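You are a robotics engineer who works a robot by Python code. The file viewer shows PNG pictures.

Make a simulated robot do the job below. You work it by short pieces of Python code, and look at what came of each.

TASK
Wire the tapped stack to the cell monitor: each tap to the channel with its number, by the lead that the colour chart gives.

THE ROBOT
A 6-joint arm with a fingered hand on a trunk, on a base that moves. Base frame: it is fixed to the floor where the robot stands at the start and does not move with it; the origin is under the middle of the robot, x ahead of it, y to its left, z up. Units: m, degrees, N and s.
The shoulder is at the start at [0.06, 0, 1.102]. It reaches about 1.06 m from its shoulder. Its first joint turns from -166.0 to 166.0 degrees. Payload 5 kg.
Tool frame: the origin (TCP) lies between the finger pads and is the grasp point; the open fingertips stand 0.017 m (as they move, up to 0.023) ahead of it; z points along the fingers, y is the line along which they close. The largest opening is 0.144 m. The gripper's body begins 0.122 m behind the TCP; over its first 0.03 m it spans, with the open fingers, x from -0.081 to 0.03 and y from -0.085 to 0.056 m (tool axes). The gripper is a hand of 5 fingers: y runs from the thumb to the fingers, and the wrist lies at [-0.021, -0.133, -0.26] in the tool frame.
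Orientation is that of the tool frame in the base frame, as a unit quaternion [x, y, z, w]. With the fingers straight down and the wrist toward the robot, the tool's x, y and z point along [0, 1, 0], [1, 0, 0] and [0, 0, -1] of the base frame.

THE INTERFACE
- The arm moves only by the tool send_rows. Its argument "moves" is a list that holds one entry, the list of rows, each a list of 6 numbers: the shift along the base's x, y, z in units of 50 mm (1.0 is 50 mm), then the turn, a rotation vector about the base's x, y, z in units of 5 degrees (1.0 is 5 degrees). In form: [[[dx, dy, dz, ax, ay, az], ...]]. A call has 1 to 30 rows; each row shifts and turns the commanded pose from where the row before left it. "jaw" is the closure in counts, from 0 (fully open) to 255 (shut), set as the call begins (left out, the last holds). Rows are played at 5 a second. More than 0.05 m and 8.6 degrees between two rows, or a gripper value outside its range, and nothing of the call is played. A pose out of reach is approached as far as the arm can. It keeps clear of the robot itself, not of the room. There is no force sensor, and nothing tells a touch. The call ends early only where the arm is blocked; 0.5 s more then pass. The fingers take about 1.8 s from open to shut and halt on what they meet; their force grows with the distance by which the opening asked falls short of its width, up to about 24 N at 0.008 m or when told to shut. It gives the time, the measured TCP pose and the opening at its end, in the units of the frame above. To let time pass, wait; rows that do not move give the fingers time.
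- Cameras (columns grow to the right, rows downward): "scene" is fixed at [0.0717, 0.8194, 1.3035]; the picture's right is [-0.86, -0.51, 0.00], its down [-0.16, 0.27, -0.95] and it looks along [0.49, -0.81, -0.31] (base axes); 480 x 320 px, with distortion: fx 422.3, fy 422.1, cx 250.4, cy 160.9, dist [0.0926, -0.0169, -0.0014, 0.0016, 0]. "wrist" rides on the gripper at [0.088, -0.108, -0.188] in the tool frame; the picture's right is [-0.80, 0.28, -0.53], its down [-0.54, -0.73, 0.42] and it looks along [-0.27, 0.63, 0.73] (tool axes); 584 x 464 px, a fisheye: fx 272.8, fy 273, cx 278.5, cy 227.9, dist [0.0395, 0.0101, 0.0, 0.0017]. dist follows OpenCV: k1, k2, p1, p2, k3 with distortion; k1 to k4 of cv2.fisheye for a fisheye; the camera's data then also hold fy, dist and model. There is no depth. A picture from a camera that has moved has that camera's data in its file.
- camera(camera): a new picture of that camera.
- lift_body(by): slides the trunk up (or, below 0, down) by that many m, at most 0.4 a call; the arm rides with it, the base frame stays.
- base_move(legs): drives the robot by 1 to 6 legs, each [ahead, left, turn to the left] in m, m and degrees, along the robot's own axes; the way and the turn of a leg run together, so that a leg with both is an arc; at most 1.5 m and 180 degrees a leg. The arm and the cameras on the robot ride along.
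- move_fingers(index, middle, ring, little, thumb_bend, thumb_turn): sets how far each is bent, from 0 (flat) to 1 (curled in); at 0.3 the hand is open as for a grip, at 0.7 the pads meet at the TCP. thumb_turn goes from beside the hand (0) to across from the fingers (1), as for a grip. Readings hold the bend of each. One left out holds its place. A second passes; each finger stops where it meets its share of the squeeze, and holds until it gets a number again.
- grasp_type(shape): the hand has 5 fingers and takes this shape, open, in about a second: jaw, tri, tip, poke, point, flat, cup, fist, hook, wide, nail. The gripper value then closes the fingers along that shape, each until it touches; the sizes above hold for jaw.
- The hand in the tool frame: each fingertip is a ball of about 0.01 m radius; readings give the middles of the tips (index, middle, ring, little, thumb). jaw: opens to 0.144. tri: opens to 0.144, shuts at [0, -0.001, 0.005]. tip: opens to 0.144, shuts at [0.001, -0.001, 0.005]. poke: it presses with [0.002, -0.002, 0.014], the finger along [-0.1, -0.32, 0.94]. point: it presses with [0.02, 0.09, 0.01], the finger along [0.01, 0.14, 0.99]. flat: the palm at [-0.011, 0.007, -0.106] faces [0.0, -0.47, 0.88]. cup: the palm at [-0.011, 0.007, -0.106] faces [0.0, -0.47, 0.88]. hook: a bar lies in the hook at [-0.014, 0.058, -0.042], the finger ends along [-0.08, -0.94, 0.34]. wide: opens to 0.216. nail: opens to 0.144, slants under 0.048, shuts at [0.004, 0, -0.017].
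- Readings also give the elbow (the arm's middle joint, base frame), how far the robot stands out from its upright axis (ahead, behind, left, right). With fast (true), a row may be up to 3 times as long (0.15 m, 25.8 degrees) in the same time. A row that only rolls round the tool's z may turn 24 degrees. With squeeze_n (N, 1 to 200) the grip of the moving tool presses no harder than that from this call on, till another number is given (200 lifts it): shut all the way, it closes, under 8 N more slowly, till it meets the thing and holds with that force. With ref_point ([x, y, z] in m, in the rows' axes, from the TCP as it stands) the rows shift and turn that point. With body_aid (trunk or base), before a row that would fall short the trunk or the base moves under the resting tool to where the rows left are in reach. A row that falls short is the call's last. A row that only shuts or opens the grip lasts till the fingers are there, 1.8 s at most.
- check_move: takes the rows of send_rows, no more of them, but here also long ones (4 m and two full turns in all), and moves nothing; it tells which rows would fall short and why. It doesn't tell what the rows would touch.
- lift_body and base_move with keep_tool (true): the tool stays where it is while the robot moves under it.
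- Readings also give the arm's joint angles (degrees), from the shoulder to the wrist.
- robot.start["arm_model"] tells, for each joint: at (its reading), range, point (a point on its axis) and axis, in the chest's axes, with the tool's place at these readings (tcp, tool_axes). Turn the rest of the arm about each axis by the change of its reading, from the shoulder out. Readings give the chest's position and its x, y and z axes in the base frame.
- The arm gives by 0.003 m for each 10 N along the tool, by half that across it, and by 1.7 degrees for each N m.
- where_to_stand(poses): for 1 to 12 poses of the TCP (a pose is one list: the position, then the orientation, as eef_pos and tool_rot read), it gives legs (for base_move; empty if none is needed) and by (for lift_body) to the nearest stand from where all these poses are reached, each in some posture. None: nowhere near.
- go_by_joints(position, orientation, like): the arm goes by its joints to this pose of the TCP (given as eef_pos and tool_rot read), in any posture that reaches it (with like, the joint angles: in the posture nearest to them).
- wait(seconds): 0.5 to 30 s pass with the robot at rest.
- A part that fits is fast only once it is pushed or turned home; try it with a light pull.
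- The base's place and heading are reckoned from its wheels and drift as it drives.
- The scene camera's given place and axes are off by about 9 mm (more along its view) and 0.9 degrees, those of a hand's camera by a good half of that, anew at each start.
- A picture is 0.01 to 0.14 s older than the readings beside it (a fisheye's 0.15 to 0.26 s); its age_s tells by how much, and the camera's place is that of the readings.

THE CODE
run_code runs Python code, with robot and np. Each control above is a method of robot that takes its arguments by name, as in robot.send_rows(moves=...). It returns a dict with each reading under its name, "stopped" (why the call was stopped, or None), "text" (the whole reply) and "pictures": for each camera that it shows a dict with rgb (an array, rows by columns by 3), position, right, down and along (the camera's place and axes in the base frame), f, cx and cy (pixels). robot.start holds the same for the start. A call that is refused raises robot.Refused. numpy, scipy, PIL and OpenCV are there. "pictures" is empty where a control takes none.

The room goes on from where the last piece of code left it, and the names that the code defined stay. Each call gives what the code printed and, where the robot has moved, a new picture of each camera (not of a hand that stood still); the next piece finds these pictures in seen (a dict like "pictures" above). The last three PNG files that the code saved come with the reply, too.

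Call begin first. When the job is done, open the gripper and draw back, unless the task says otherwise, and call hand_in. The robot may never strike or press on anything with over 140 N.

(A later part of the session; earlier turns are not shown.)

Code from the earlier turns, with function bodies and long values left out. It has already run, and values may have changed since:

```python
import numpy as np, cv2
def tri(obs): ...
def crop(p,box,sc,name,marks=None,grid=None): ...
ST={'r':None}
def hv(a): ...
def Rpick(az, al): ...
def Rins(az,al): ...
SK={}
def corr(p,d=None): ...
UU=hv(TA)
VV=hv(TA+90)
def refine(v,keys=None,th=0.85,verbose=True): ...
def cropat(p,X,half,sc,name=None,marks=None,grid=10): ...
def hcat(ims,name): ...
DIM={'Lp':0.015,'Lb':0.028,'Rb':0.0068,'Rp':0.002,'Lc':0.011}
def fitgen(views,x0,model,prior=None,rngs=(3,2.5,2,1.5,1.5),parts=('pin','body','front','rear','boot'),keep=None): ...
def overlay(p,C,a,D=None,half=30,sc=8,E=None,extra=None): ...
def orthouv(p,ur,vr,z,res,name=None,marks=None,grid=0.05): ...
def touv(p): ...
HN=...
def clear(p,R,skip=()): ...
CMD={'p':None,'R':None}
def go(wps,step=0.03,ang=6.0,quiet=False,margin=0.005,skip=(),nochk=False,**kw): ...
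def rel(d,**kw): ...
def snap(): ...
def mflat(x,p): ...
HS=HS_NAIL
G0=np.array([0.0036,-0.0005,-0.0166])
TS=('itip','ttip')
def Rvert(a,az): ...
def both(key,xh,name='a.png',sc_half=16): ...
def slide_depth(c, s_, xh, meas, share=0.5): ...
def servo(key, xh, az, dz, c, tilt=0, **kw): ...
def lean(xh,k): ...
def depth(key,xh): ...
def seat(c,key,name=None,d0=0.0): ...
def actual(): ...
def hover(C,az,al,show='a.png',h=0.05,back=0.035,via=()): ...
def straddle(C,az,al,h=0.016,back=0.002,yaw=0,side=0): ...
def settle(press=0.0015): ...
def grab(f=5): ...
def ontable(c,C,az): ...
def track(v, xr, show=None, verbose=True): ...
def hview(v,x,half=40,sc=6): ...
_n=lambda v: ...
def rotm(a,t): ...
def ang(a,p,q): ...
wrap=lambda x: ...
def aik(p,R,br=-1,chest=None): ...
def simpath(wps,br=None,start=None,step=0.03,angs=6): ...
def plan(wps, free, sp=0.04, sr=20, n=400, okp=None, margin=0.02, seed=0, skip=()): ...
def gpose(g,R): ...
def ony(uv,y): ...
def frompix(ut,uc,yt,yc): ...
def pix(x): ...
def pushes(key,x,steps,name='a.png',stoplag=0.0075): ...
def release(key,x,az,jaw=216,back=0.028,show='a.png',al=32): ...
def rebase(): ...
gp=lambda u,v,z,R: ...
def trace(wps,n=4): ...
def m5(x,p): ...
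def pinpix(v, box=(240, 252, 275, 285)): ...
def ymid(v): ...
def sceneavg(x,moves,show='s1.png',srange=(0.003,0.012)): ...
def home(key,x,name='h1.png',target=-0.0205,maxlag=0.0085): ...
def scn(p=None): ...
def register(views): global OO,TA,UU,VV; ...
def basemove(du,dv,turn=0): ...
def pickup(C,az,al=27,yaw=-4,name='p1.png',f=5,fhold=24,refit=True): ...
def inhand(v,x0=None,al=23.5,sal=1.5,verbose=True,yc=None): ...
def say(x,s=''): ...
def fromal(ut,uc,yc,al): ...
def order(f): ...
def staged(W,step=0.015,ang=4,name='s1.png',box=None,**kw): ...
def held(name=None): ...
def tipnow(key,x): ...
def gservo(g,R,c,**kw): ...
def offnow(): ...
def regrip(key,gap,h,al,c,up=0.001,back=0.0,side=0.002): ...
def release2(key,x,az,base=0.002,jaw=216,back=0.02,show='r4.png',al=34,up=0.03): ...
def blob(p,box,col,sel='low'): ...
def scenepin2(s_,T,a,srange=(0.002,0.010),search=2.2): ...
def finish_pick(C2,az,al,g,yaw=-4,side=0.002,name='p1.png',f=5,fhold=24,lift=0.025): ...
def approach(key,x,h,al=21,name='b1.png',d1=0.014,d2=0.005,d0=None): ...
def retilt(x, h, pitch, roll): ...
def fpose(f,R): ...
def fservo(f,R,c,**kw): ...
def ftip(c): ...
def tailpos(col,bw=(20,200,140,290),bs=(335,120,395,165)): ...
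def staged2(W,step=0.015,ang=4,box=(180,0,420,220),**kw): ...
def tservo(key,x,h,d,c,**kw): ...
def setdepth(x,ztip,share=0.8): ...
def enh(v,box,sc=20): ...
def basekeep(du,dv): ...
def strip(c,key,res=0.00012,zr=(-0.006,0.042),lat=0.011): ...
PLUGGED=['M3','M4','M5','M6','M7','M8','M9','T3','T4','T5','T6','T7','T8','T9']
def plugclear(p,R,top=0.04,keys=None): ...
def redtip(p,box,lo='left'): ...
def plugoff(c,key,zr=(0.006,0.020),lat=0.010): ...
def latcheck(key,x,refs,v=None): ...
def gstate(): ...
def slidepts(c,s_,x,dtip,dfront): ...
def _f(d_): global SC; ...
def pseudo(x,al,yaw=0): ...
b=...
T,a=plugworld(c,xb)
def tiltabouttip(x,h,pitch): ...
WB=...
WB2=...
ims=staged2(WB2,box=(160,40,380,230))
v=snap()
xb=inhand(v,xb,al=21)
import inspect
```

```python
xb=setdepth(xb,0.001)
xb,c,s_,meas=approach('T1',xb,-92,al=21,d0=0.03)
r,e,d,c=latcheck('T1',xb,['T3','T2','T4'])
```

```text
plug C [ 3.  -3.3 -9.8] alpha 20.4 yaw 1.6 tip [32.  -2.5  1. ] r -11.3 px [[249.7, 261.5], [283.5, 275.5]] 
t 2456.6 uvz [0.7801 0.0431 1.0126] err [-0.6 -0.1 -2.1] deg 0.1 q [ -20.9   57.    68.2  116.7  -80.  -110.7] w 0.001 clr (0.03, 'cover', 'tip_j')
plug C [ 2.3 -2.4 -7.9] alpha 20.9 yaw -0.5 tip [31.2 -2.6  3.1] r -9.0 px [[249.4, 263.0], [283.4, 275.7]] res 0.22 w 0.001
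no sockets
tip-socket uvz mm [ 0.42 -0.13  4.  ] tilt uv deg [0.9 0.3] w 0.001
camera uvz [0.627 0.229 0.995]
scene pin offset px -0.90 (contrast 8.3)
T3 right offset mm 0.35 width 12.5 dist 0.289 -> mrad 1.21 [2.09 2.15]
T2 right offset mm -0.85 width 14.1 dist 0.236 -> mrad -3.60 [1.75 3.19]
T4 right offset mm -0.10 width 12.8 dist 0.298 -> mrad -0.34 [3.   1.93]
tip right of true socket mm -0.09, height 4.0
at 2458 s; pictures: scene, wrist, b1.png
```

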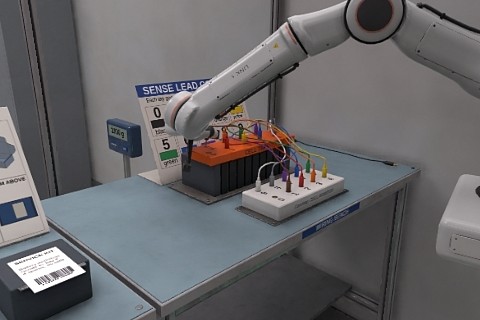

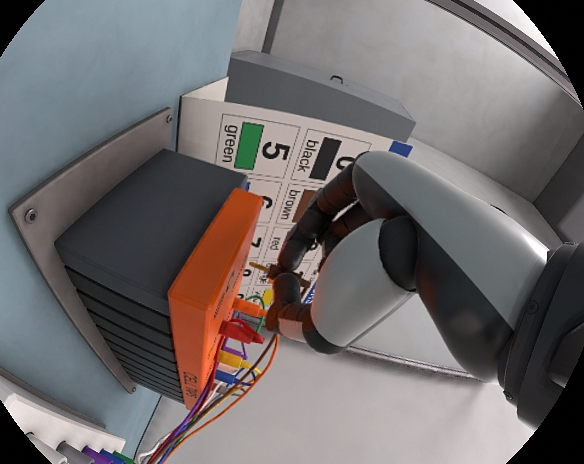

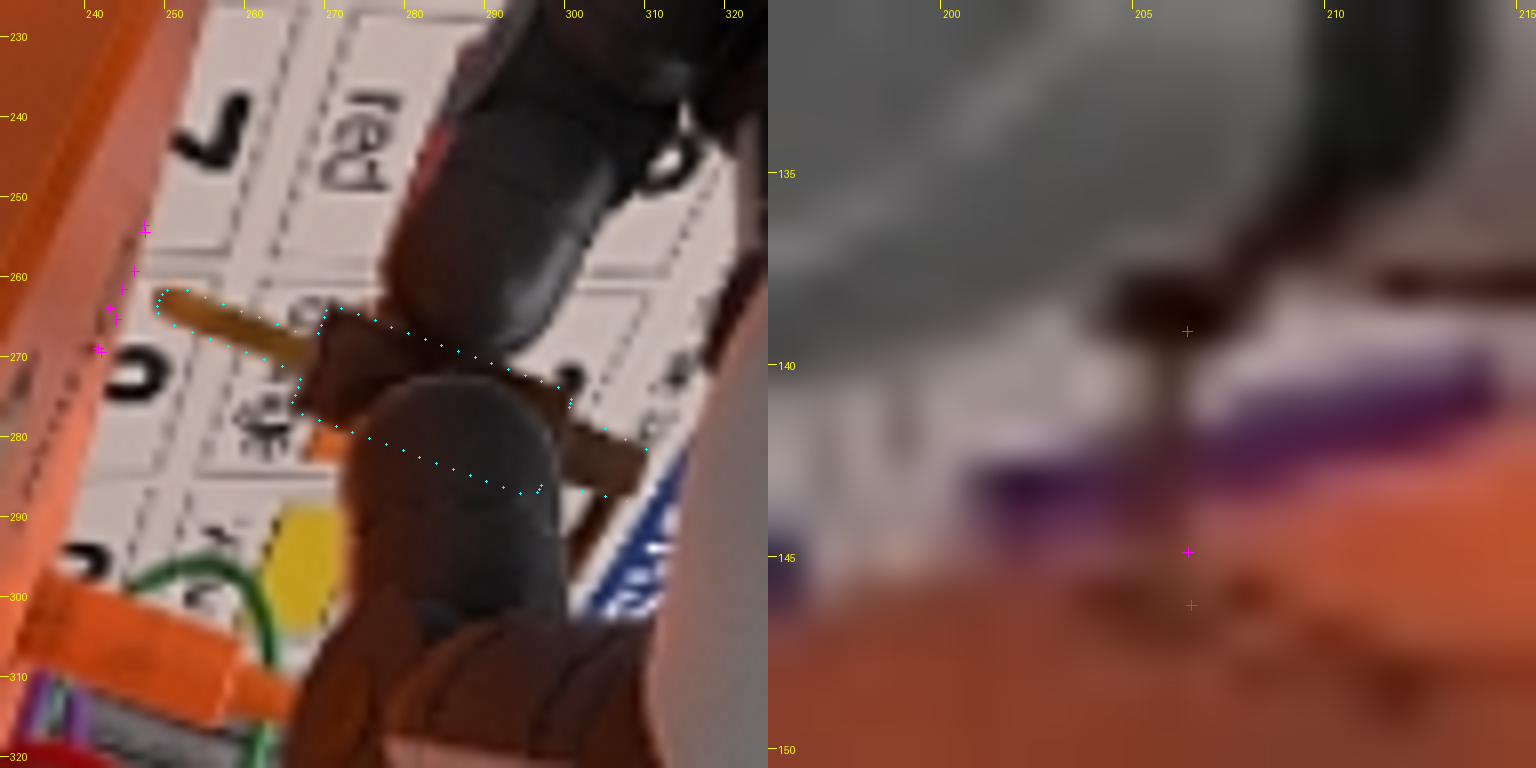

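```python
xb=setdepth(xb,0.0016)
servo('T1',xb,-92,0.003,c,step=0.002,skip=TS,margin=-0.005)
r,e,d,c=latcheck('T1',xb,['T3','T2','T4'])
z=pushes('T1',xb,[0.003,0.002,0.002,0.002,0.002],stoplag=0.0045)
s_=scn(); cropat(s_,SK['T1']+[0,0,0.008],12,30,'b.png')
```

```text
plug C [ 2.6 -3.1 -9.1] alpha 20.3 yaw -0.8 tip [31.6 -3.5  1.6] r -10.6 px [[249.4, 263.0], [283.6, 275.7]] 
t 2458.8 uvz [0.7818 0.0422 1.0116] err [-0.1 -0.3 -2.1] deg 0.2 q [ -20.9   57.8   67.3  116.8  -80.6 -111.7] w 0.001 clr (0.0292, 'cover', 'tip_j')
T3 right offset mm -0.80 width 12.4 dist 0.286 -> mrad -2.79 [2.05 2.11]
T2 right offset mm -1.85 width 14.1 dist 0.234 -> mrad -7.92 [1.46 2.99]
T4 right offset mm -1.40 width 13.0 dist 0.296 -> mrad -4.73 [2.99 1.75]
tip right of true socket mm 0.39, height 4.7
cmd [-0.3  0.9  2.6] read [ 0.4 -0.4  2.2] cam [ 0.  -0.7  0.2] 0.001
cmd [-0.3  0.9  0.6] read [-0.4 -0.6 -1.6] cam [-0.2 -1.  -0.8] 0.001
cmd [-0.3  0.9 -1.4] read [ 0.4  0.4 -3.1] cam [ 0.7 -0.9 -2.5] 0.0
cmd [-0.3  0.9 -3.4] read [ 0.6  1.9 -4.9] cam [ 0.1 -0.3 -3.3] 0.0
cmd [-0.3  0.9 -5.4] read [-0.1  1.4 -5.1] cam [ 0.7  1.2 -4.9] 0.0
at 2467 s; pictures: scene, wrist, a.png, b.png
```

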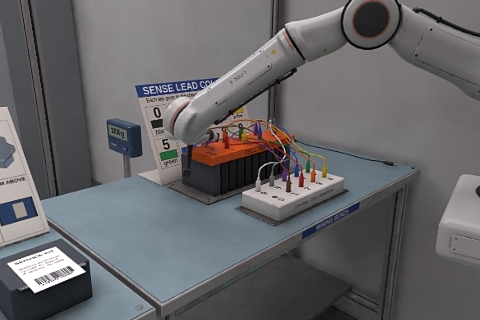

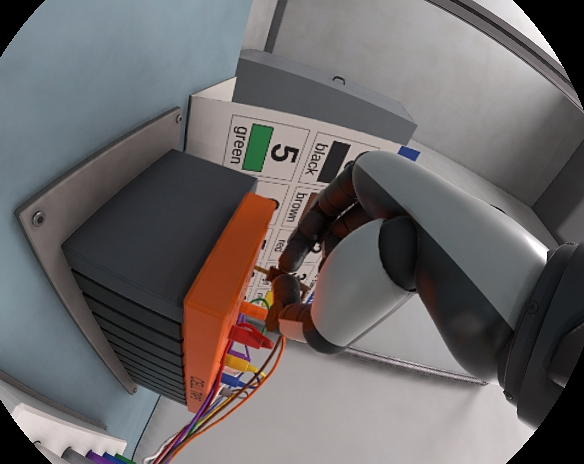

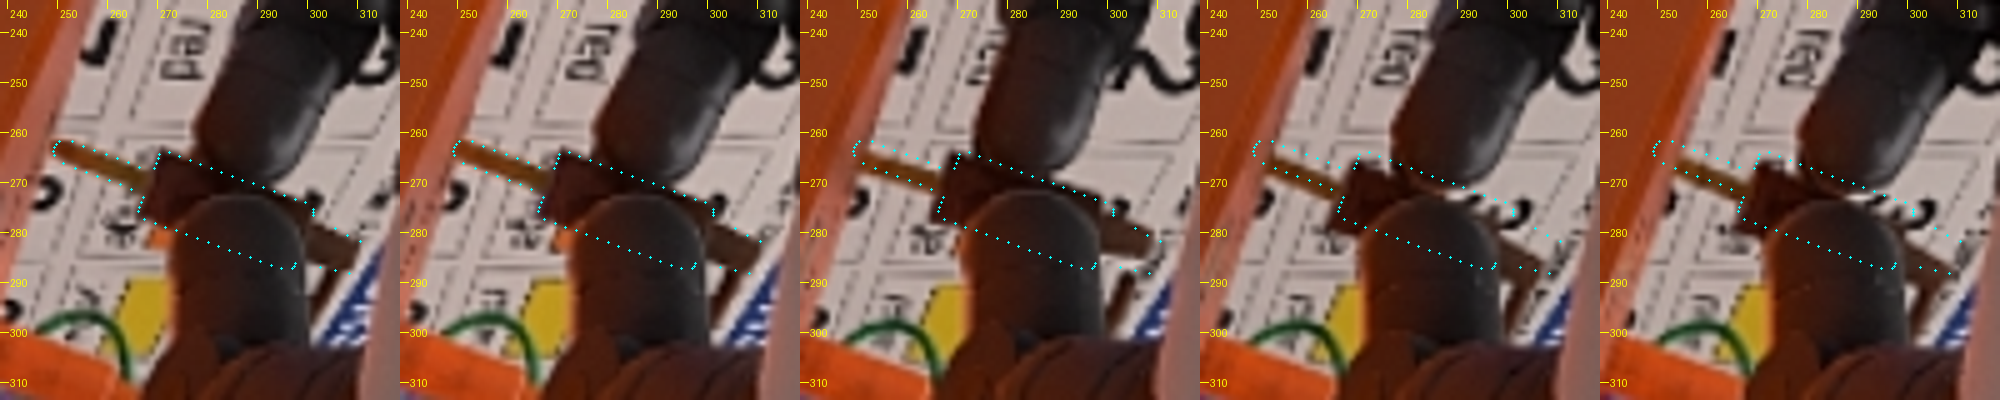

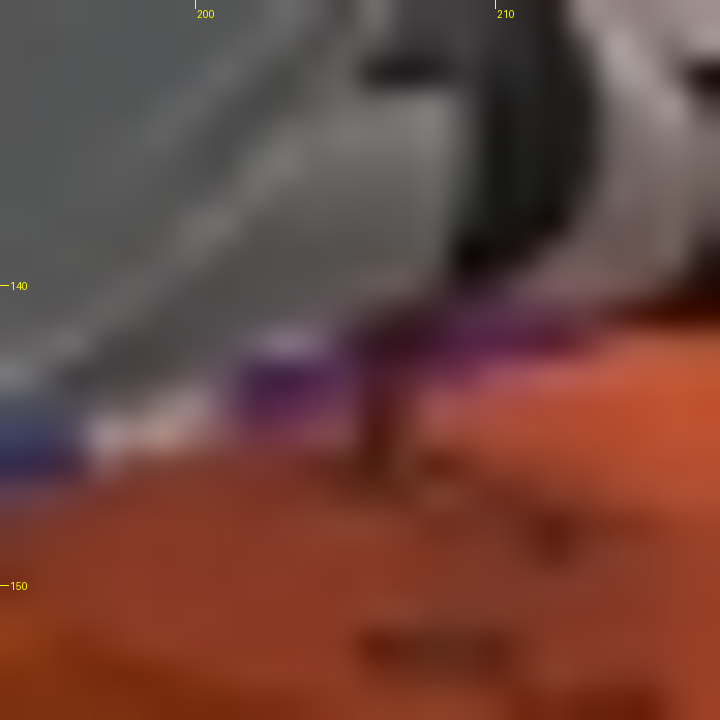

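```python
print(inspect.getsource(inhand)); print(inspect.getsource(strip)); print(DIM)
v=snap(); c=corr(v)
print(np.round(np.array(v['tips'])[[0,4]]*1000,1), ST['r']['gripper_width'])
a=strip(c,'T1'); b=strip(c,'T2'); b3=strip(c,'T3')
hcat([a,b,b3],'a.png')
crop(v,(235,240,325,310),12,'b.png') if False else None
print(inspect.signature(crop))
cropat(c,SK['T1']+[0,0,0.02],45,10,'b.png')
```

```text
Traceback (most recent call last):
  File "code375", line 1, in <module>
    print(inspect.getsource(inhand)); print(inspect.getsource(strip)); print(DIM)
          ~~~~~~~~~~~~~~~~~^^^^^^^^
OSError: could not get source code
at 2467 s; pictures: none, as the robot has not moved
```

```python
print(DIM)
v=snap(); c=corr(v)
print(np.round(np.array(v['tips'])[[0,4]]*1000,1), ST['r']['gripper_width'])
a=strip(c,'T1'); b=strip(c,'T2'); b3=strip(c,'T3')
hcat([a,b,b3],'a.png')
cropat(c,SK['T1']+[0,0,0.02],45,10,'b.png')
```

```text
{'Lp': 0.0172, 'Lb': 0.0275, 'Rb': 0.006, 'Rp': 0.002, 'Lc': 0.011}
[[  5.    9.5 -14.6]
 [  1.7 -15.5 -16.6]] 0.0
at 2467 s; pictures: scene, wrist, a.png, b.png
```

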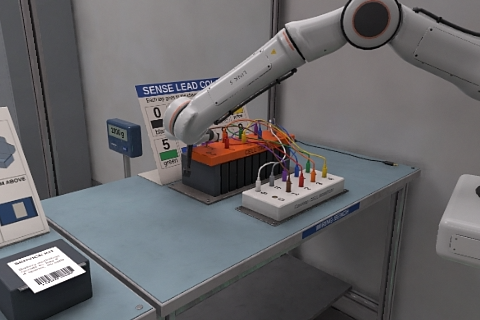

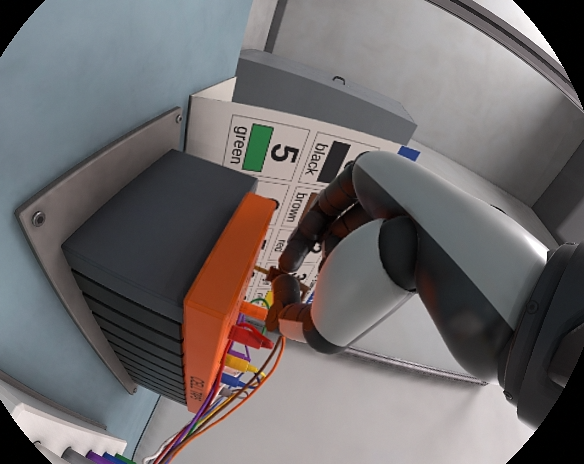

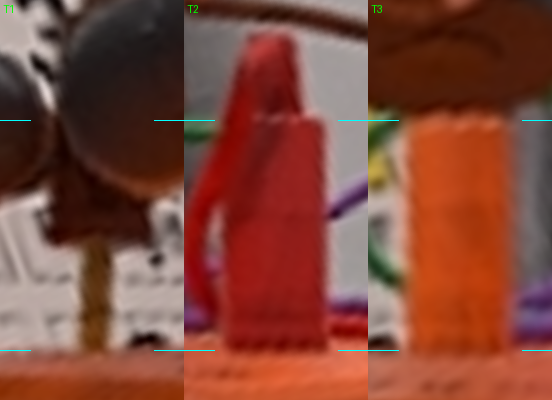

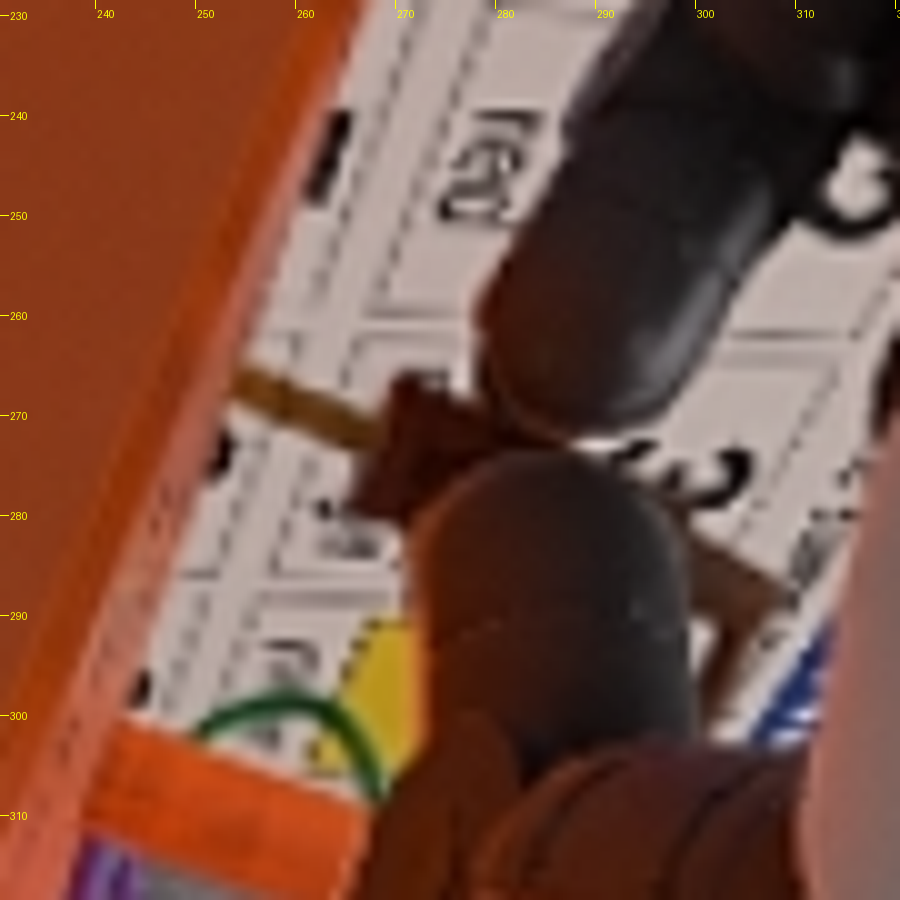

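```python
rel(-UU*0.0005-VV*0.0015+[0,0,-0.0015],step=0.001,skip=TS,nochk=True,margin=-0.012,quiet=True)
c,z,zc=depth('T1',xb); ims=[hview(c,xb,half=40,sc=5),strip(c,'T1')]
rel([0,0,-0.0015],step=0.001,skip=TS,nochk=True,margin=-0.012,quiet=True)
c,z,zc=depth('T1',xb); ims+=[hview(c,xb,half=40,sc=5),strip(c,'T1')]
hcat(ims,'a.png')
```

```text
cmd [-0.8 -0.6 -6.9] read [-0.4  0.1 -5.8] cam [ 1.2 -0.1 -4.6] 0.0
cmd [-0.8 -0.6 -8.4] read [ 0.3  0.2 -5.5] cam [ 1.2  0.6 -5.5] 0.0
at 2470 s; pictures: scene, wrist, a.png
```

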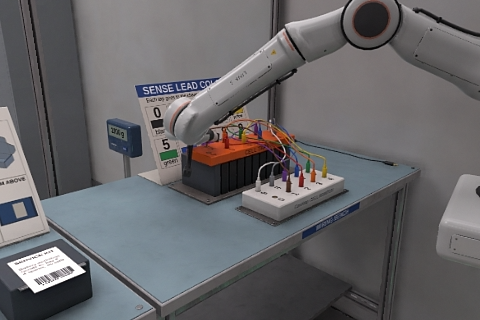

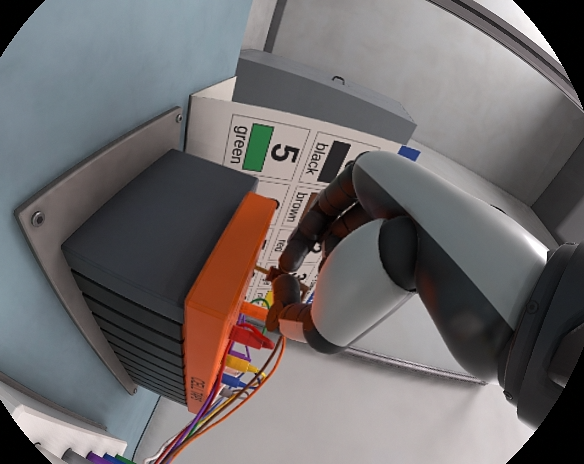

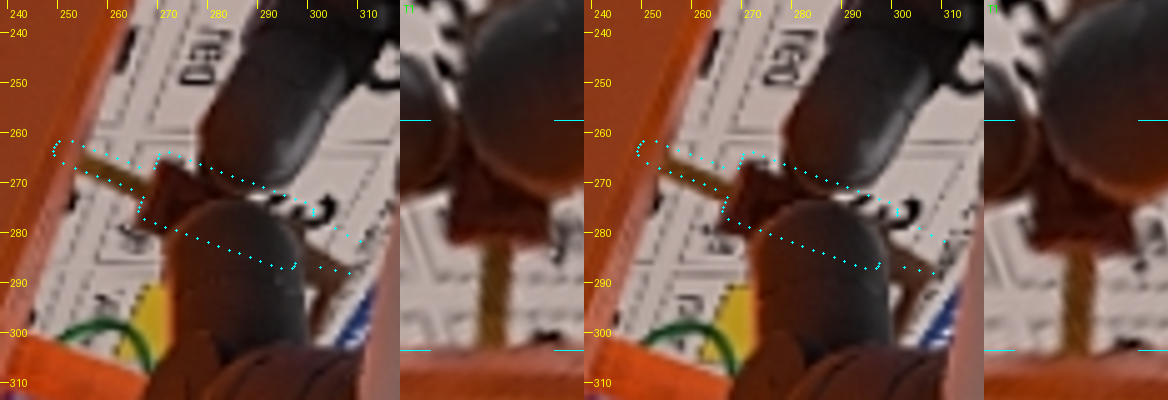

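```python
ims=[]
for i in range(3):
    rel(VV*0.0012+UU*0.0004,step=0.001,skip=TS,nochk=True,margin=-0.012,quiet=True)
    c,z,zc=depth('T1',xb); ims+=[hview(c,xb,half=40,sc=5),strip(c,'T1')]
    print(np.round(np.array(c['tips'])[[0,4]]*1000,1).tolist())
hcat(ims,'a.png')
```

```text
cmd [-0.4  0.6 -8.4] read [-0.8  0.6 -9.7] cam [-0.7 -0.  -9.7] 0.0
[[6.4, 5.7, -16.7], [-0.3, -6.4, -20.0]]
cmd [ 0.   1.8 -8.4] read [-0.3  0.6 -9.1] cam [ 1.1  0.3 -9.1] 0.0
[[6.1, 6.0, -15.2], [-0.3, -6.4, -20.0]]
cmd [ 0.4  3.  -8.4] read [ 0.1  0.7 -8.1] cam [ 0.2  1.5 -9.2] 0.0
[[6.1, 6.0, -15.2], [-0.3, -6.4, -20.0]]
at 2477 s; pictures: scene, wrist, a.png
```

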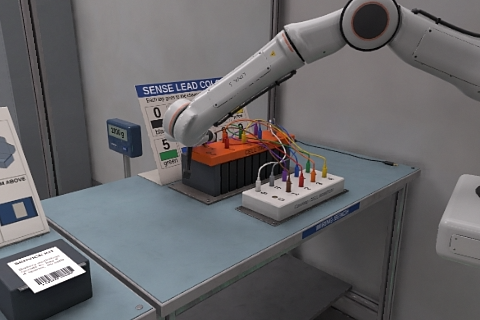

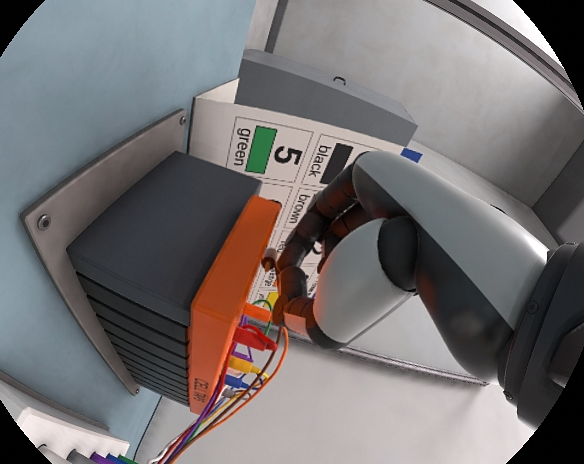

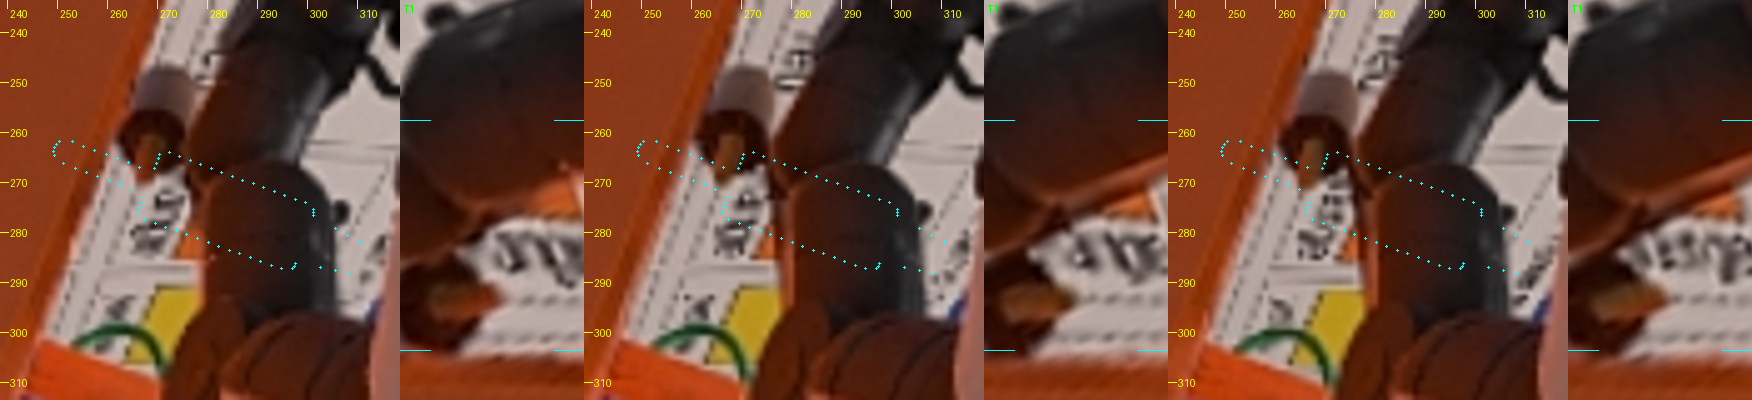

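```python
ims=[]
s_=scn(); ims.append(cropat(s_,SK['T1']+[0,0,0.008],25,10))
rel(VV*0.012+[0,0,0.003],step=0.004,skip=TS,nochk=True,margin=-0.012,quiet=True)
c=corr(snap()); ims.append(cropat(c,SK['T1']+[0,0,0.02],50,5))
rel(VV*0.02+[0,0,0.01],step=0.006,skip=TS,nochk=True,margin=-0.012,quiet=True)
c=corr(snap()); ims.append(cropat(c,SK['T1']+[0,0,0.02],50,5)); cA=c
s_=scn(); ims.append(cropat(s_,SK['T1']+[0,0,0.008],25,10))
hcat(ims,'a.png')
```

```text
at 2486 s; pictures: scene, wrist, a.png
```

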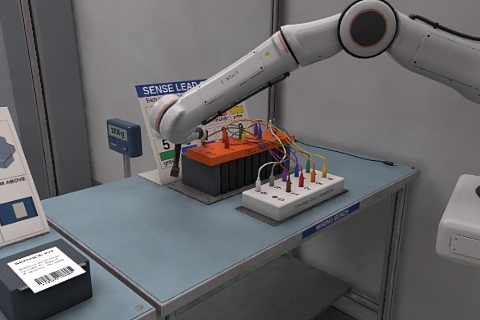

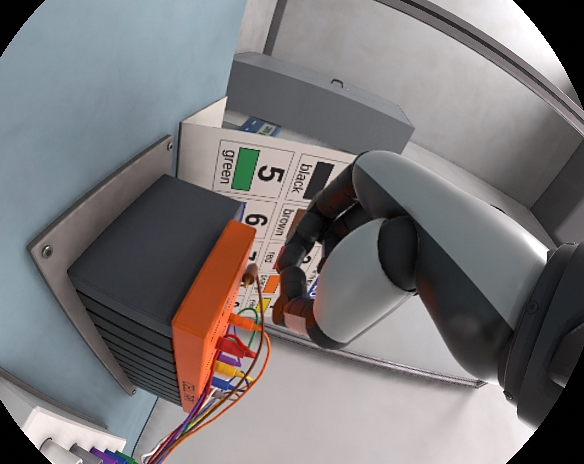

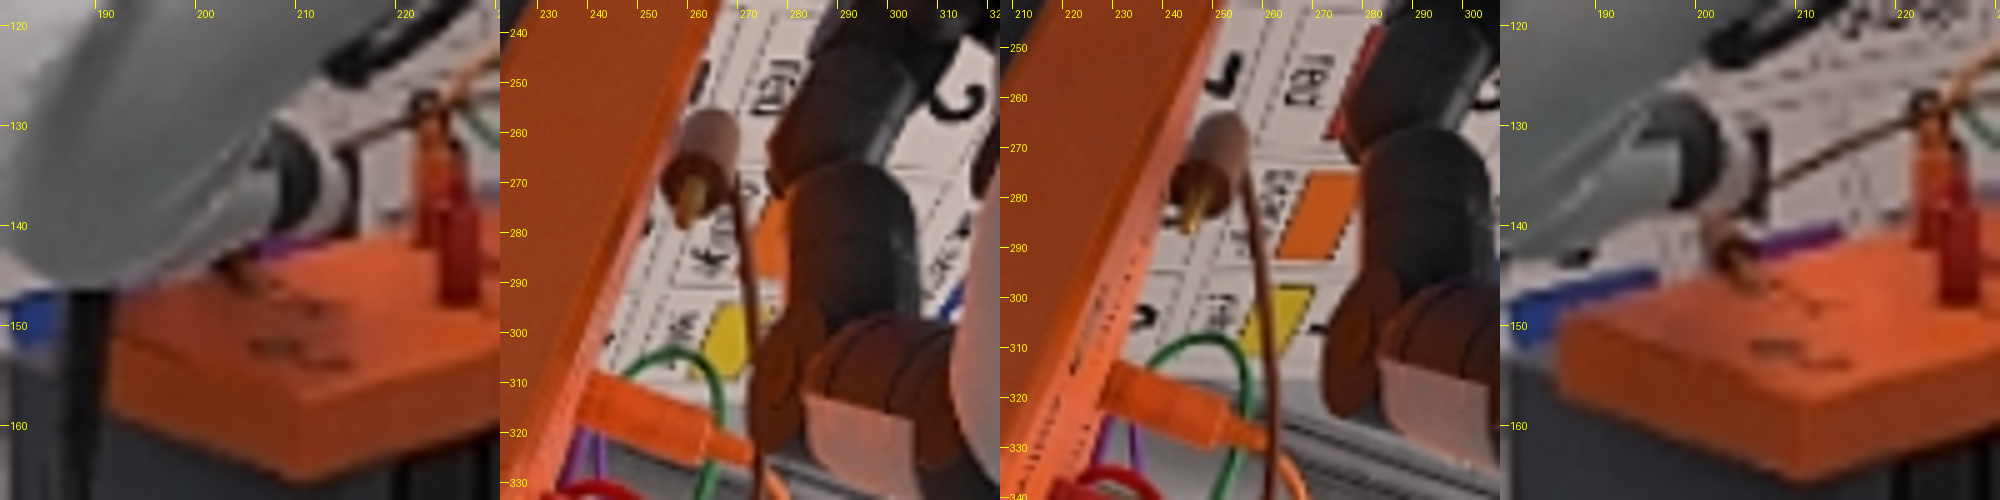

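```python
rel(VV*0.02+[0,0,0.06],step=0.015,skip=TS,margin=0)
cB=refine(snap())
print(np.round(touv(cB['position']),3))
g=CMD['p']+CMD['R']@G0
go([gpose(g+[0,0,0.03],Rins(-80,30))],step=0.02,skip=TS,margin=0)
cC=refine(snap()); print(np.round(touv(cC['position']),3))
hcat([cropat(cB,SK['T1']+[0,0,0.006],50,8),cropat(cC,SK['T1']+[0,0,0.006],50,8)],'a.png')
orthouv(cC,(0.68,0.86),(-0.06,0.14),0.984,0.00025,'b.png',grid=0.02)
```

```text
t 2490.1 uvz [0.7814 0.0961 1.0721] err [-1.3 -0.2 -0.6] deg 0.3 q [ -24.4   58.3   57.2  123.8  -85.7 -119.6] w 0.0 clr (0.0432, 'cover', 'tip_j')
refine 1 rms 0.01 [-0.6 -0.4 -0.1] [ 0.06 -0.1   0.05]
[0.628 0.281 1.053]
t 2493.4 uvz [0.7858 0.0984 1.0993] err [ 0.2 -0.  -0.6] deg 0.4 q [ -21.7   43.3   73.7  117.8  -63.6 -126.3] w 0.0 clr (0.0895, 'chart2', 'ipip')
refine 2 rms 0.07 [-0.4 -1.9 -0.6] [-0.08  0.03  0.1 ]
[0.596 0.249 1.118]
at 2495 s; pictures: scene, wrist, a.png, b.png
```

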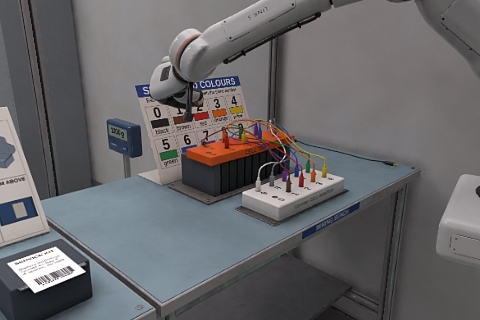

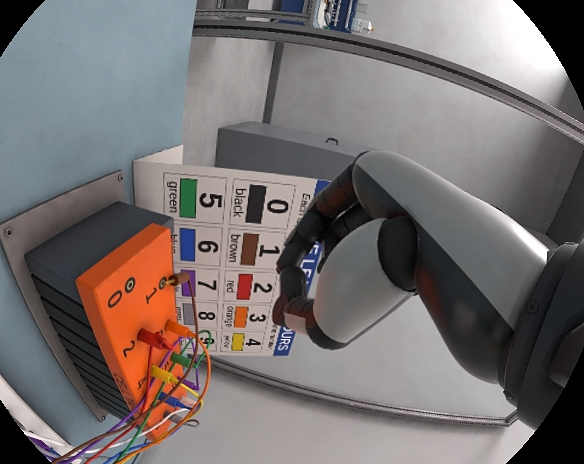

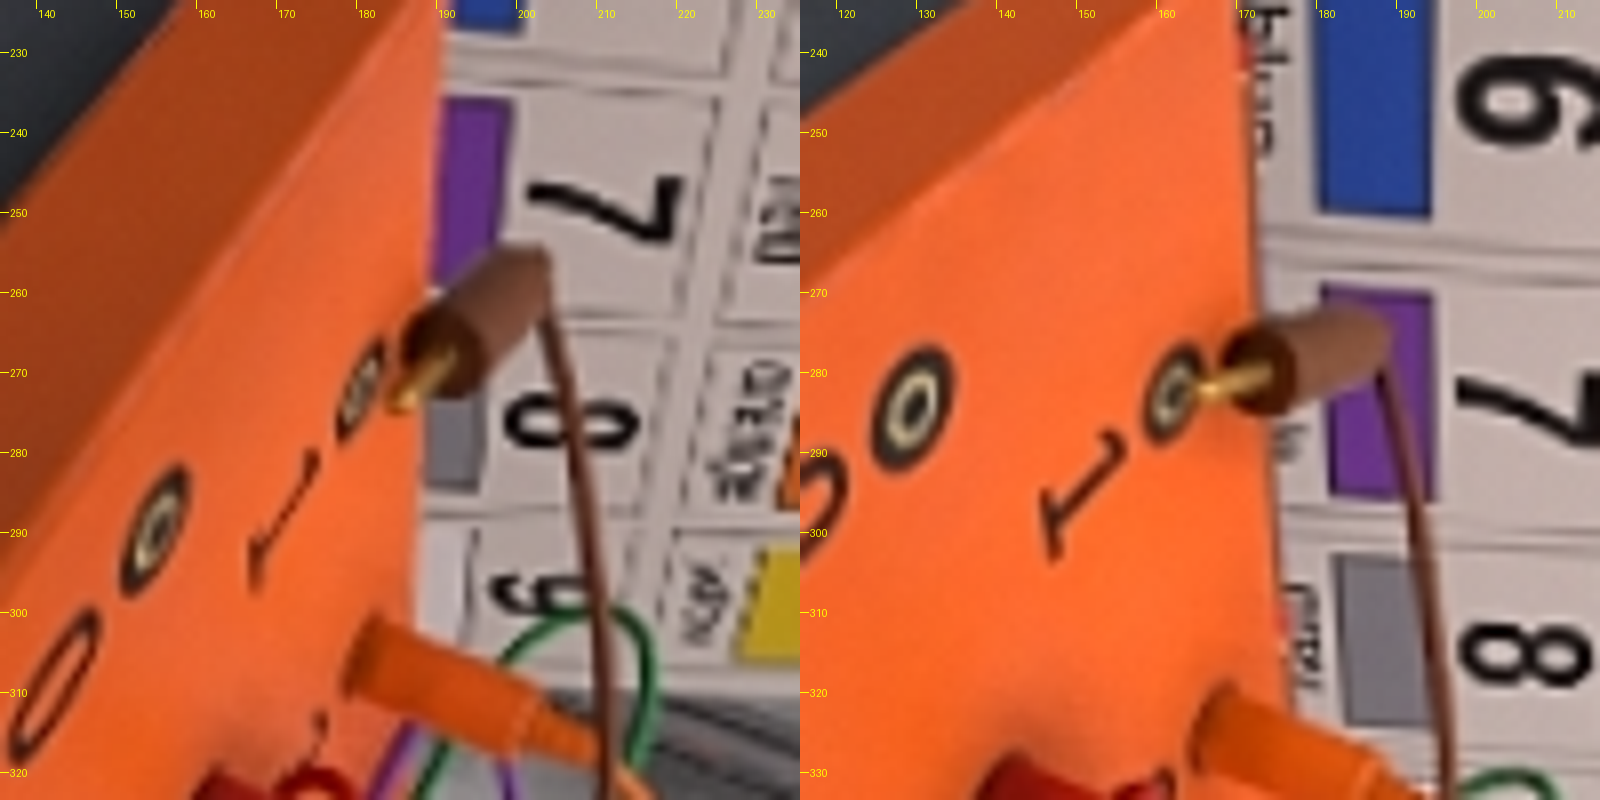

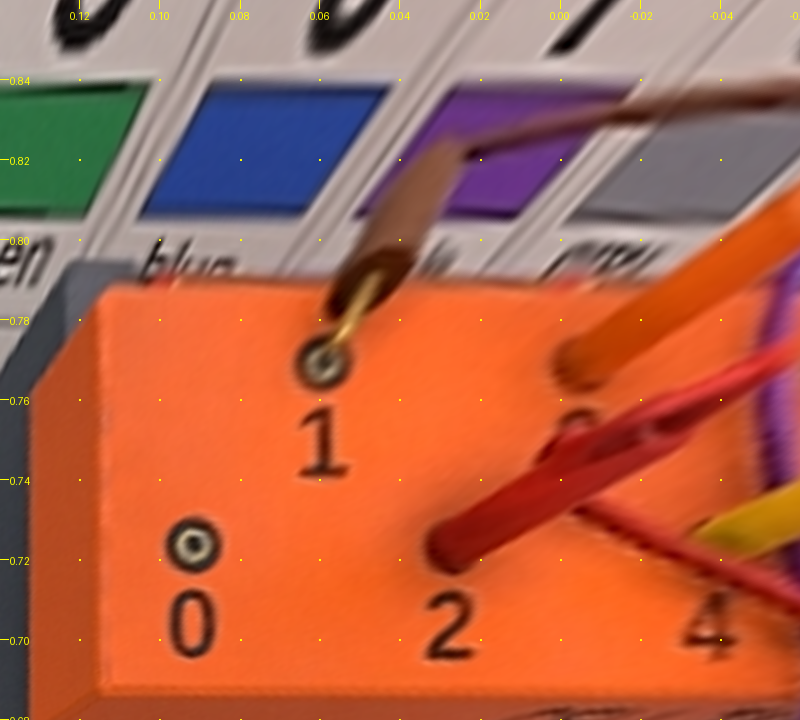

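```python
Tt,res=tri([(cA,(245.2,286.8)),(cB,(185.3,274.0)),(cC,(166.0,282.2))]); print(np.round(touv(Tt),4),res)
Ff,res=tri([(cA,(247.6,278.6)),(cB,(190.8,268.0)),(cC,(172.6,280.2))]); print(np.round(touv(Ff),4),res)
def m3(x,p):
    return np.array(x[:3]), np.cos(x[4])*hv(np.degrees(x[3]))+np.array([0,0,np.sin(x[4])]), None
a=(Tt-Ff)/np.linalg.norm(Tt-Ff); print(a, np.linalg.norm(Tt-Ff))
auv=np.array([a@UU,a@VV]); az0=np.arctan2(auv[1],auv[0])
x0=np.r_[Ff-a*0.01375,az0,np.arcsin(a[2])]
print(mflat(np.array([0.5,0.1,1.0]),cC))
out=fitgen([cA,cB,cC],x0,m3,parts=('pin','body','front'))
print(out)
x3=out[0]
C3,a3,_=m3(x3,None); print(np.round(touv(C3),4),np.degrees(x3[3:]))
hcat([overlay(cc,C3,a3,half=30,sc=10) for cc in (cA,cB,cC)],'a.png')
```

```text
,
       [ 0.9465,  0.3226],
       [ 0.9465,  0.3226],
       [ 0.9465,  0.3226],
       [ 0.9465,  0.3226],
       [ 0.9465,  0.3226],
       [ 0.9465,  0.3226],
       [ 0.1076,  0.9942],
       [ 0.2743,  0.9616],
       [ 0.4621,  0.8868],
       [ 0.6547,  0.7559],
       [-0.945 , -0.3269],
       [-0.945 , -0.3269],
       [-0.945 , -0.3269],
       [-0.945 , -0.3269],
       [-0.945 , -0.3269],
       [-0.9451, -0.3269],
       [-0.9451, -0.3269],
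       [-0.9451, -0.3269],
       [-0.9451, -0.3269],
       [-0.9451, -0.3269],
       [-0.9451, -0.3269],
       [-0.9451, -0.3269],
       [-0.9451, -0.3269],
       [-0.9451, -0.3269],
       [-0.9457, -0.3249],
       [-0.9457, -0.3249],
       [-0.9457, -0.3249],
       [-0.9457, -0.3249],
       [-0.9457, -0.3249],
       [-0.9457, -0.3249],
       [-0.9458, -0.3249],
       [-0.6915,  0.7224],
       [-0.8042,  0.5944],
       [-0.9077,  0.4196],
       [-0.9804,  0.197 ],
       [-0.858 ,  0.5136],
       [-0.6283,  0.7779],
       [-0.3213,  0.947 ],
       [ 0.0247,  0.9997],
       [ 0.3665,  0.9304]])), (array([[202.9049, 264.2121],
       [201.7211, 264.1318],
       [201.4109, 264.8749],
       [201.0785, 265.6088],
       [200.6219, 266.2391],
       [200.0797, 266.8017],
       [199.5052, 267.3465],
       [198.9552, 267.9264],
       [198.3407, 268.459 ],
       [197.761 , 269.0365],
       [197.1996, 269.6439],
       [196.6962, 270.318 ],
       [196.2046, 271.0163],
       [195.8018, 271.8101],
       [188.6215, 274.5732],
       [188.5921, 274.7151],
       [188.5628, 274.8573],
       [188.5375, 275.0035],
       [188.5109, 275.1488],
       [188.4875, 275.2973],
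       [188.4713, 275.4527],
       [189.9111, 273.1823],
       [190.8501, 273.3714],
       [191.9211, 273.422 ],
       [193.0875, 273.3362],
       [194.4806, 256.3303],
       [193.9532, 256.8623],
       [193.364 , 257.3475],
       [192.8618, 257.9264],
       [192.2963, 258.4574],
       [191.8611, 259.1231],
       [191.5359, 259.9045],
       [190.8807, 260.3878],
       [190.0691, 260.7366],
       [188.7589, 260.6294],
       [188.6564, 261.671 ],
       [188.1427, 262.3391],
       [187.6606, 263.0502],
       [187.1329, 263.7321],
       [185.2953, 271.4836],
       [185.2103, 271.5742],
       [185.1252, 271.6649],
       [185.0399, 271.7557],
       [184.9545, 271.8467],
       [184.869 , 271.9379],
       [184.7834, 272.0292],
       [186.2908, 269.663 ],
       [186.1536, 268.7247],
       [186.1183, 267.6975],
       [186.1583, 266.6084],
       [184.1062, 273.8307],
       [184.3168, 274.5028],
       [184.7427, 275.0636],
       [185.3321, 275.4451],
       [186.0133, 275.601 ]]), array([1., 1., 1., 1., 1., 1., 1., 1., 1., 1., 1., 1., 1., 1., 1., 1., 1., 1., 1., 1., 1., 1., 1., 1., 1., 1., 1., 1., 1., 1., 1., 1., 1., 1., 1., 1., 1., 1., 1., 0., 0., 0., 0., 0., 0., 0., 1., 1.,
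       1., 1., 0., 0., 0., 0., 0.]), array([[ 0.7324,  0.6809],
       [ 0.7325,  0.6807],
       [ 0.7327,  0.6806],
       [ 0.7328,  0.6804],
       [ 0.7329,  0.6803],
       [ 0.7331,  0.6801],
       [ 0.7332,  0.68  ],
       [ 0.7334,  0.6798],
       [ 0.7335,  0.6796],
       [ 0.7337,  0.6795],
       [ 0.7338,  0.6793],
       [ 0.734 ,  0.6791],
       [ 0.7342,  0.679 ],
       [ 0.7343,  0.6788],
       [ 0.7337,  0.6795],
       [ 0.7337,  0.6795],
       [ 0.7337,  0.6795],
       [ 0.7337,  0.6794],
       [ 0.7337,  0.6794],
       [ 0.7338,  0.6794],
       [ 0.7338,  0.6794],
       [-0.3116,  0.9502],
       [-0.1495,  0.9888],
       [ 0.0503,  0.9987],
       [ 0.2804,  0.9599],
       [-0.7279, -0.6857],
       [-0.7279, -0.6857],
       [-0.728 , -0.6856],
       [-0.7281, -0.6855],
       [-0.7281, -0.6854],
       [-0.7282, -0.6854],
       [-0.7283, -0.6853],
       [-0.7284, -0.6852],
       [-0.7284, -0.6851],
       [-0.7285, -0.685 ],
       [-0.7286, -0.6849],
       [-0.7287, -0.6849],
       [-0.7287, -0.6848],
       [-0.7288, -0.6847],
       [-0.7314, -0.6819],
       [-0.7315, -0.6819],
       [-0.7315, -0.6819],
       [-0.7315, -0.6819],
       [-0.7315, -0.6818],
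       [-0.7315, -0.6818],
       [-0.7315, -0.6818],
       [-0.9196,  0.3928],
       [-0.9726,  0.2323],
       [-0.9995,  0.0304],
       [-0.9785, -0.2062],
       [-0.9926,  0.1216],
       [-0.8885,  0.4589],
       [-0.6737,  0.739 ],
       [-0.377 ,  0.9262],
       [-0.0371,  0.9993]])), (array([[184.6223, 282.0727],
       [183.9418, 282.2923],
       [183.2519, 282.508 ],
       [182.5755, 282.7859],
       [181.9217, 283.1524],
       [181.2359, 283.4512],
       [180.3508, 283.2028],
       [179.6342, 283.4625],
       [178.9515, 283.8447],
       [178.2177, 284.1059],
       [177.4655, 284.3402],
       [176.7804, 284.7937],
       [176.0682, 285.196 ],
       [175.277 , 285.3987],
       [167.8114, 283.8357],
       [167.7009, 283.8748],
       [167.5901, 283.9139],
       [167.4792, 283.953 ],
       [167.3682, 283.9922],
       [167.257 , 284.0315],
       [167.1456, 284.0708],
       [169.4895, 283.9334],
       [170.3031, 284.451 ],
       [171.2615, 284.8783],
       [172.3095, 285.2043],
       [181.2622, 272.3165],
       [180.3306, 271.7936],
       [179.6492, 272.0318],
       [178.9771, 272.3215],
       [178.2824, 272.5691],
       [177.5588, 272.7556],
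       [176.8049, 272.8779],
       [176.0023, 272.8817],
       [175.2061, 272.93  ],
       [174.4563, 273.1415],
       [173.712 , 273.3961],
       [172.9689, 273.6815],
       [172.2454, 274.0526],
       [171.5922, 274.66  ],
       [166.5764, 280.2288],
       [166.4516, 280.2258],
       [166.3292, 280.2304],
       [166.2009, 280.2182],
       [166.0738, 280.2103],
       [165.9481, 280.2069],
       [165.8388, 280.2523],
       [168.3014, 279.168 ],
       [168.3735, 278.2747],
       [168.6995, 277.3162],
       [169.2593, 276.3753],
       [164.5851, 281.6411],
       [164.2553, 282.2678],
       [164.184 , 283.0428],
       [164.5075, 283.7834],
       [165.2748, 284.0582]]), array([1.    , 1.    , 1.    , 1.    , 1.    , 1.    , 1.    , 1.    , 1.    , 1.    , 1.    , 1.    , 1.    , 1.    , 0.    , 0.    , 0.    , 0.    , 0.    , 0.    , 0.    , 1.    , 1.    , 1.    ,
       1.    , 1.    , 1.    , 1.    , 1.    , 1.    , 1.    , 1.    , 1.    , 1.    , 1.    , 1.    , 1.    , 1.    , 1.    , 1.    , 1.    , 1.    , 1.    , 1.    , 1.    , 1.    , 1.    , 1.    ,
       1.    , 1.    , 1.    , 1.    , 1.    , 1.    , 0.5878]), array([[ 0.3293,  0.9442],
       [ 0.3293,  0.9442],
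       [ 0.3293,  0.9442],
       [ 0.3293,  0.9442],
       [ 0.3292,  0.9442],
       [ 0.3292,  0.9442],
       [ 0.3292,  0.9443],
       [ 0.3292,  0.9443],
       [ 0.3292,  0.9443],
       [ 0.3292,  0.9443],
       [ 0.3292,  0.9443],
       [ 0.3292,  0.9443],
       [ 0.3292,  0.9443],
       [ 0.3292,  0.9443],
       [ 0.3258,  0.9454],
       [ 0.3258,  0.9454],
       [ 0.3258,  0.9454],
       [ 0.3258,  0.9454],
       [ 0.3258,  0.9455],
       [ 0.3258,  0.9455],
       [ 0.3257,  0.9455],
       [-0.7281,  0.6855],
       [-0.6021,  0.7984],
       [-0.4285,  0.9036],
       [-0.2048,  0.9788],
       [-0.3212, -0.947 ],
       [-0.3211, -0.947 ],
       [-0.321 , -0.9471],
       [-0.3209, -0.9471],
       [-0.3208, -0.9471],
       [-0.3207, -0.9472],
       [-0.3206, -0.9472],
       [-0.3205, -0.9473],
       [-0.3203, -0.9473],
       [-0.3202, -0.9473],
       [-0.3201, -0.9474],
       [-0.32  , -0.9474],
       [-0.3199, -0.9475],
       [-0.3197, -0.9475],
       [-0.3221, -0.9467],
       [-0.322 , -0.9467],
       [-0.322 , -0.9467],
       [-0.322 , -0.9467],
       [-0.322 , -0.9467],
       [-0.322 , -0.9467],
       [-0.322 , -0.9467],
       [-0.9949, -0.1011],
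       [-0.9639, -0.2663],
       [-0.8909, -0.4541],
       [-0.7608, -0.6489],
       [-0.9277, -0.3734],
       [-0.9995, -0.0302],
       [-0.9474,  0.3201],
       [-0.7758,  0.631 ],
       [-0.5083,  0.8612]]))])
[0.801  0.0412 0.9831] [138.1962   2.5843]
at 2495 s; pictures: a.png
```

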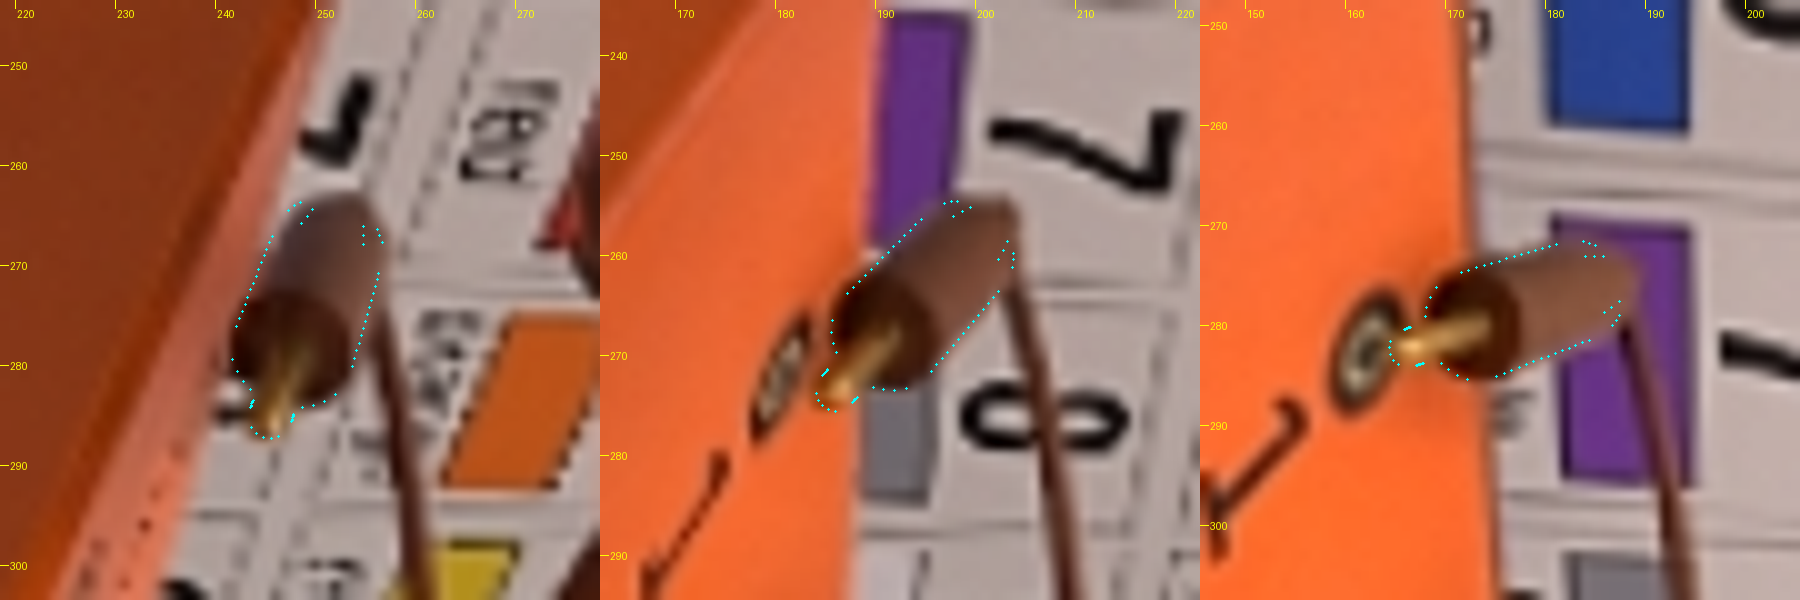

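```python
print(PLUGGED, HS.shape, HN)
print(np.round(HS[:14]*1000,1))
for az in (130,138,146):
  for al in (10,16,21,26):
    R=Rpick(az,al); g=C3-hv(az)*0.002+[0,0,0.0035]; p,_=gpose(g,R)
    q=aik(p,R)
    print(az,al,np.round(q,0) if q is not None else None,clear(p,R,skip=TS)[:2],plugclear(p,R,keys=['T2','T3','T4','T5']))
print(ST['r']['joint_angles'] if 'joint_angles' in ST['r'] else [k for k in ST['r']])
```

```text
['M3', 'M4', 'M5', 'M6', 'M7', 'M8', 'M9', 'T3', 'T4', 'T5', 'T6', 'T7', 'T8', 'T9'] (21, 4) ['itip', 'ttip', 'idip', 'ipip', 'imcp', 'mpip', 'mdip', 'rpip', 'rdip', 'lpip', 'lmcp', 'mmcp', 'tip_j', 'tmcp', 'tbase', 'palm', 'palm2', 'flange', 'wrist', 'cam', 'bracket', 'fore', 'fore', 'fore', 'fore', 'fore']
[[   4.    22.   -15.     9.5]
 [   3.   -23.   -18.     9.5]
 [   5.    43.   -24.    11. ]
 [   9.    62.   -50.    12. ]
 [  18.    45.   -95.    14. ]
 [ -16.    47.   -38.    12. ]
 [ -14.     5.   -42.    11. ]
 [ -41.    45.   -47.    12. ]
 [ -38.     5.   -50.    11. ]
 [ -64.    40.   -61.    12. ]
 [ -68.    35.  -105.    14. ]
 [ -16.    47.   -95.    13. ]
 [   3.   -52.   -26.    12. ]
 [   8.   -60.   -70.    15. ]]
130 10 [  11.   62.   43. -120.  -73.  137.] [(0.0058, 'cover', 'tip_j'), (0.0116, 'chart2', 'lpip')] [(-0.0027, 'T3', 12), (0.0302, 'T2', 12)]
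130 16 [  13.   70.   30. -115.  -84.  146.] [(0.0055, 'cover', 'tip_j'), (0.0093, 'chart2', 'lpip')] [(-0.0034, 'T3', 12), (0.0311, 'T2', 12)]
130 21 None [(0.0013, 'chart2', 'lmcp'), (0.0052, 'cover', 'tip_j')] [(-0.0039, 'T3', 12), (0.0319, 'T2', 12)]
130 26 None [(-0.0081, 'chart2', 'lmcp'), (0.0048, 'cover', 'tip_j')] [(-0.0044, 'T3', 12), (0.0326, 'T2', 12)]
138 10 [  12.   71.   28. -117.  -86.  139.] [(0.0058, 'cover', 'tip_j'), (0.0106, 'chart2', 'lpip')] [(-0.0061, 'T3', 12), (0.0374, 'T2', 12)]
138 16 None [(0.0055, 'cover', 'tip_j'), (0.008, 'chart2', 'lpip')] [(-0.0063, 'T3', 12), (0.0384, 'T2', 12)]
138 21 None [(0.0, 'chart2', 'lmcp'), (0.0052, 'cover', 'tip_j')] [(-0.0064, 'T3', 12), (0.0391, 'T2', 12)]
138 26 None [(-0.0093, 'chart2', 'lmcp'), (0.0048, 'cover', 'tip_j')] [(-0.0065, 'T3', 12), (0.0398, 'T2', 12)]
146 10 None [(0.0058, 'cover', 'tip_j'), (0.0113, 'chart2', 'lpip')] [(-0.0048, 'T3', 12), (0.0446, 'T2', 12)]
146 16 None [(0.0055, 'cover', 'tip_j'), (0.0085, 'chart2', 'lpip')] [(-0.0043, 'T3', 12), (0.0455, 'T2', 12)]
146 21 None [(-0.0003, 'chart2', 'lmcp'), (0.0052, 'cover', 'tip_j')] [(-0.0039, 'T3', 12), (0.0463, 'T2', 12)]
146 26 None [(-0.0093, 'chart2', 'lmcp'), (0.0048, 'cover', 'tip_j')] [(-0.0035, 'T3', 12), (0.047, 'T2', 12)]
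['stopped', 'text', 't', 'eef_pos', 'tool_rot', 'gripper_width', 'shape', 'bend', 'fingertips', 'joint angles', 'elbow', 'trunk travel left (down, up)', 'robot x, y, heading', 'stands out', 'chest position', 'chest axes', 'pictures']
at 2495 s; pictures: none, as the robot has not moved
```

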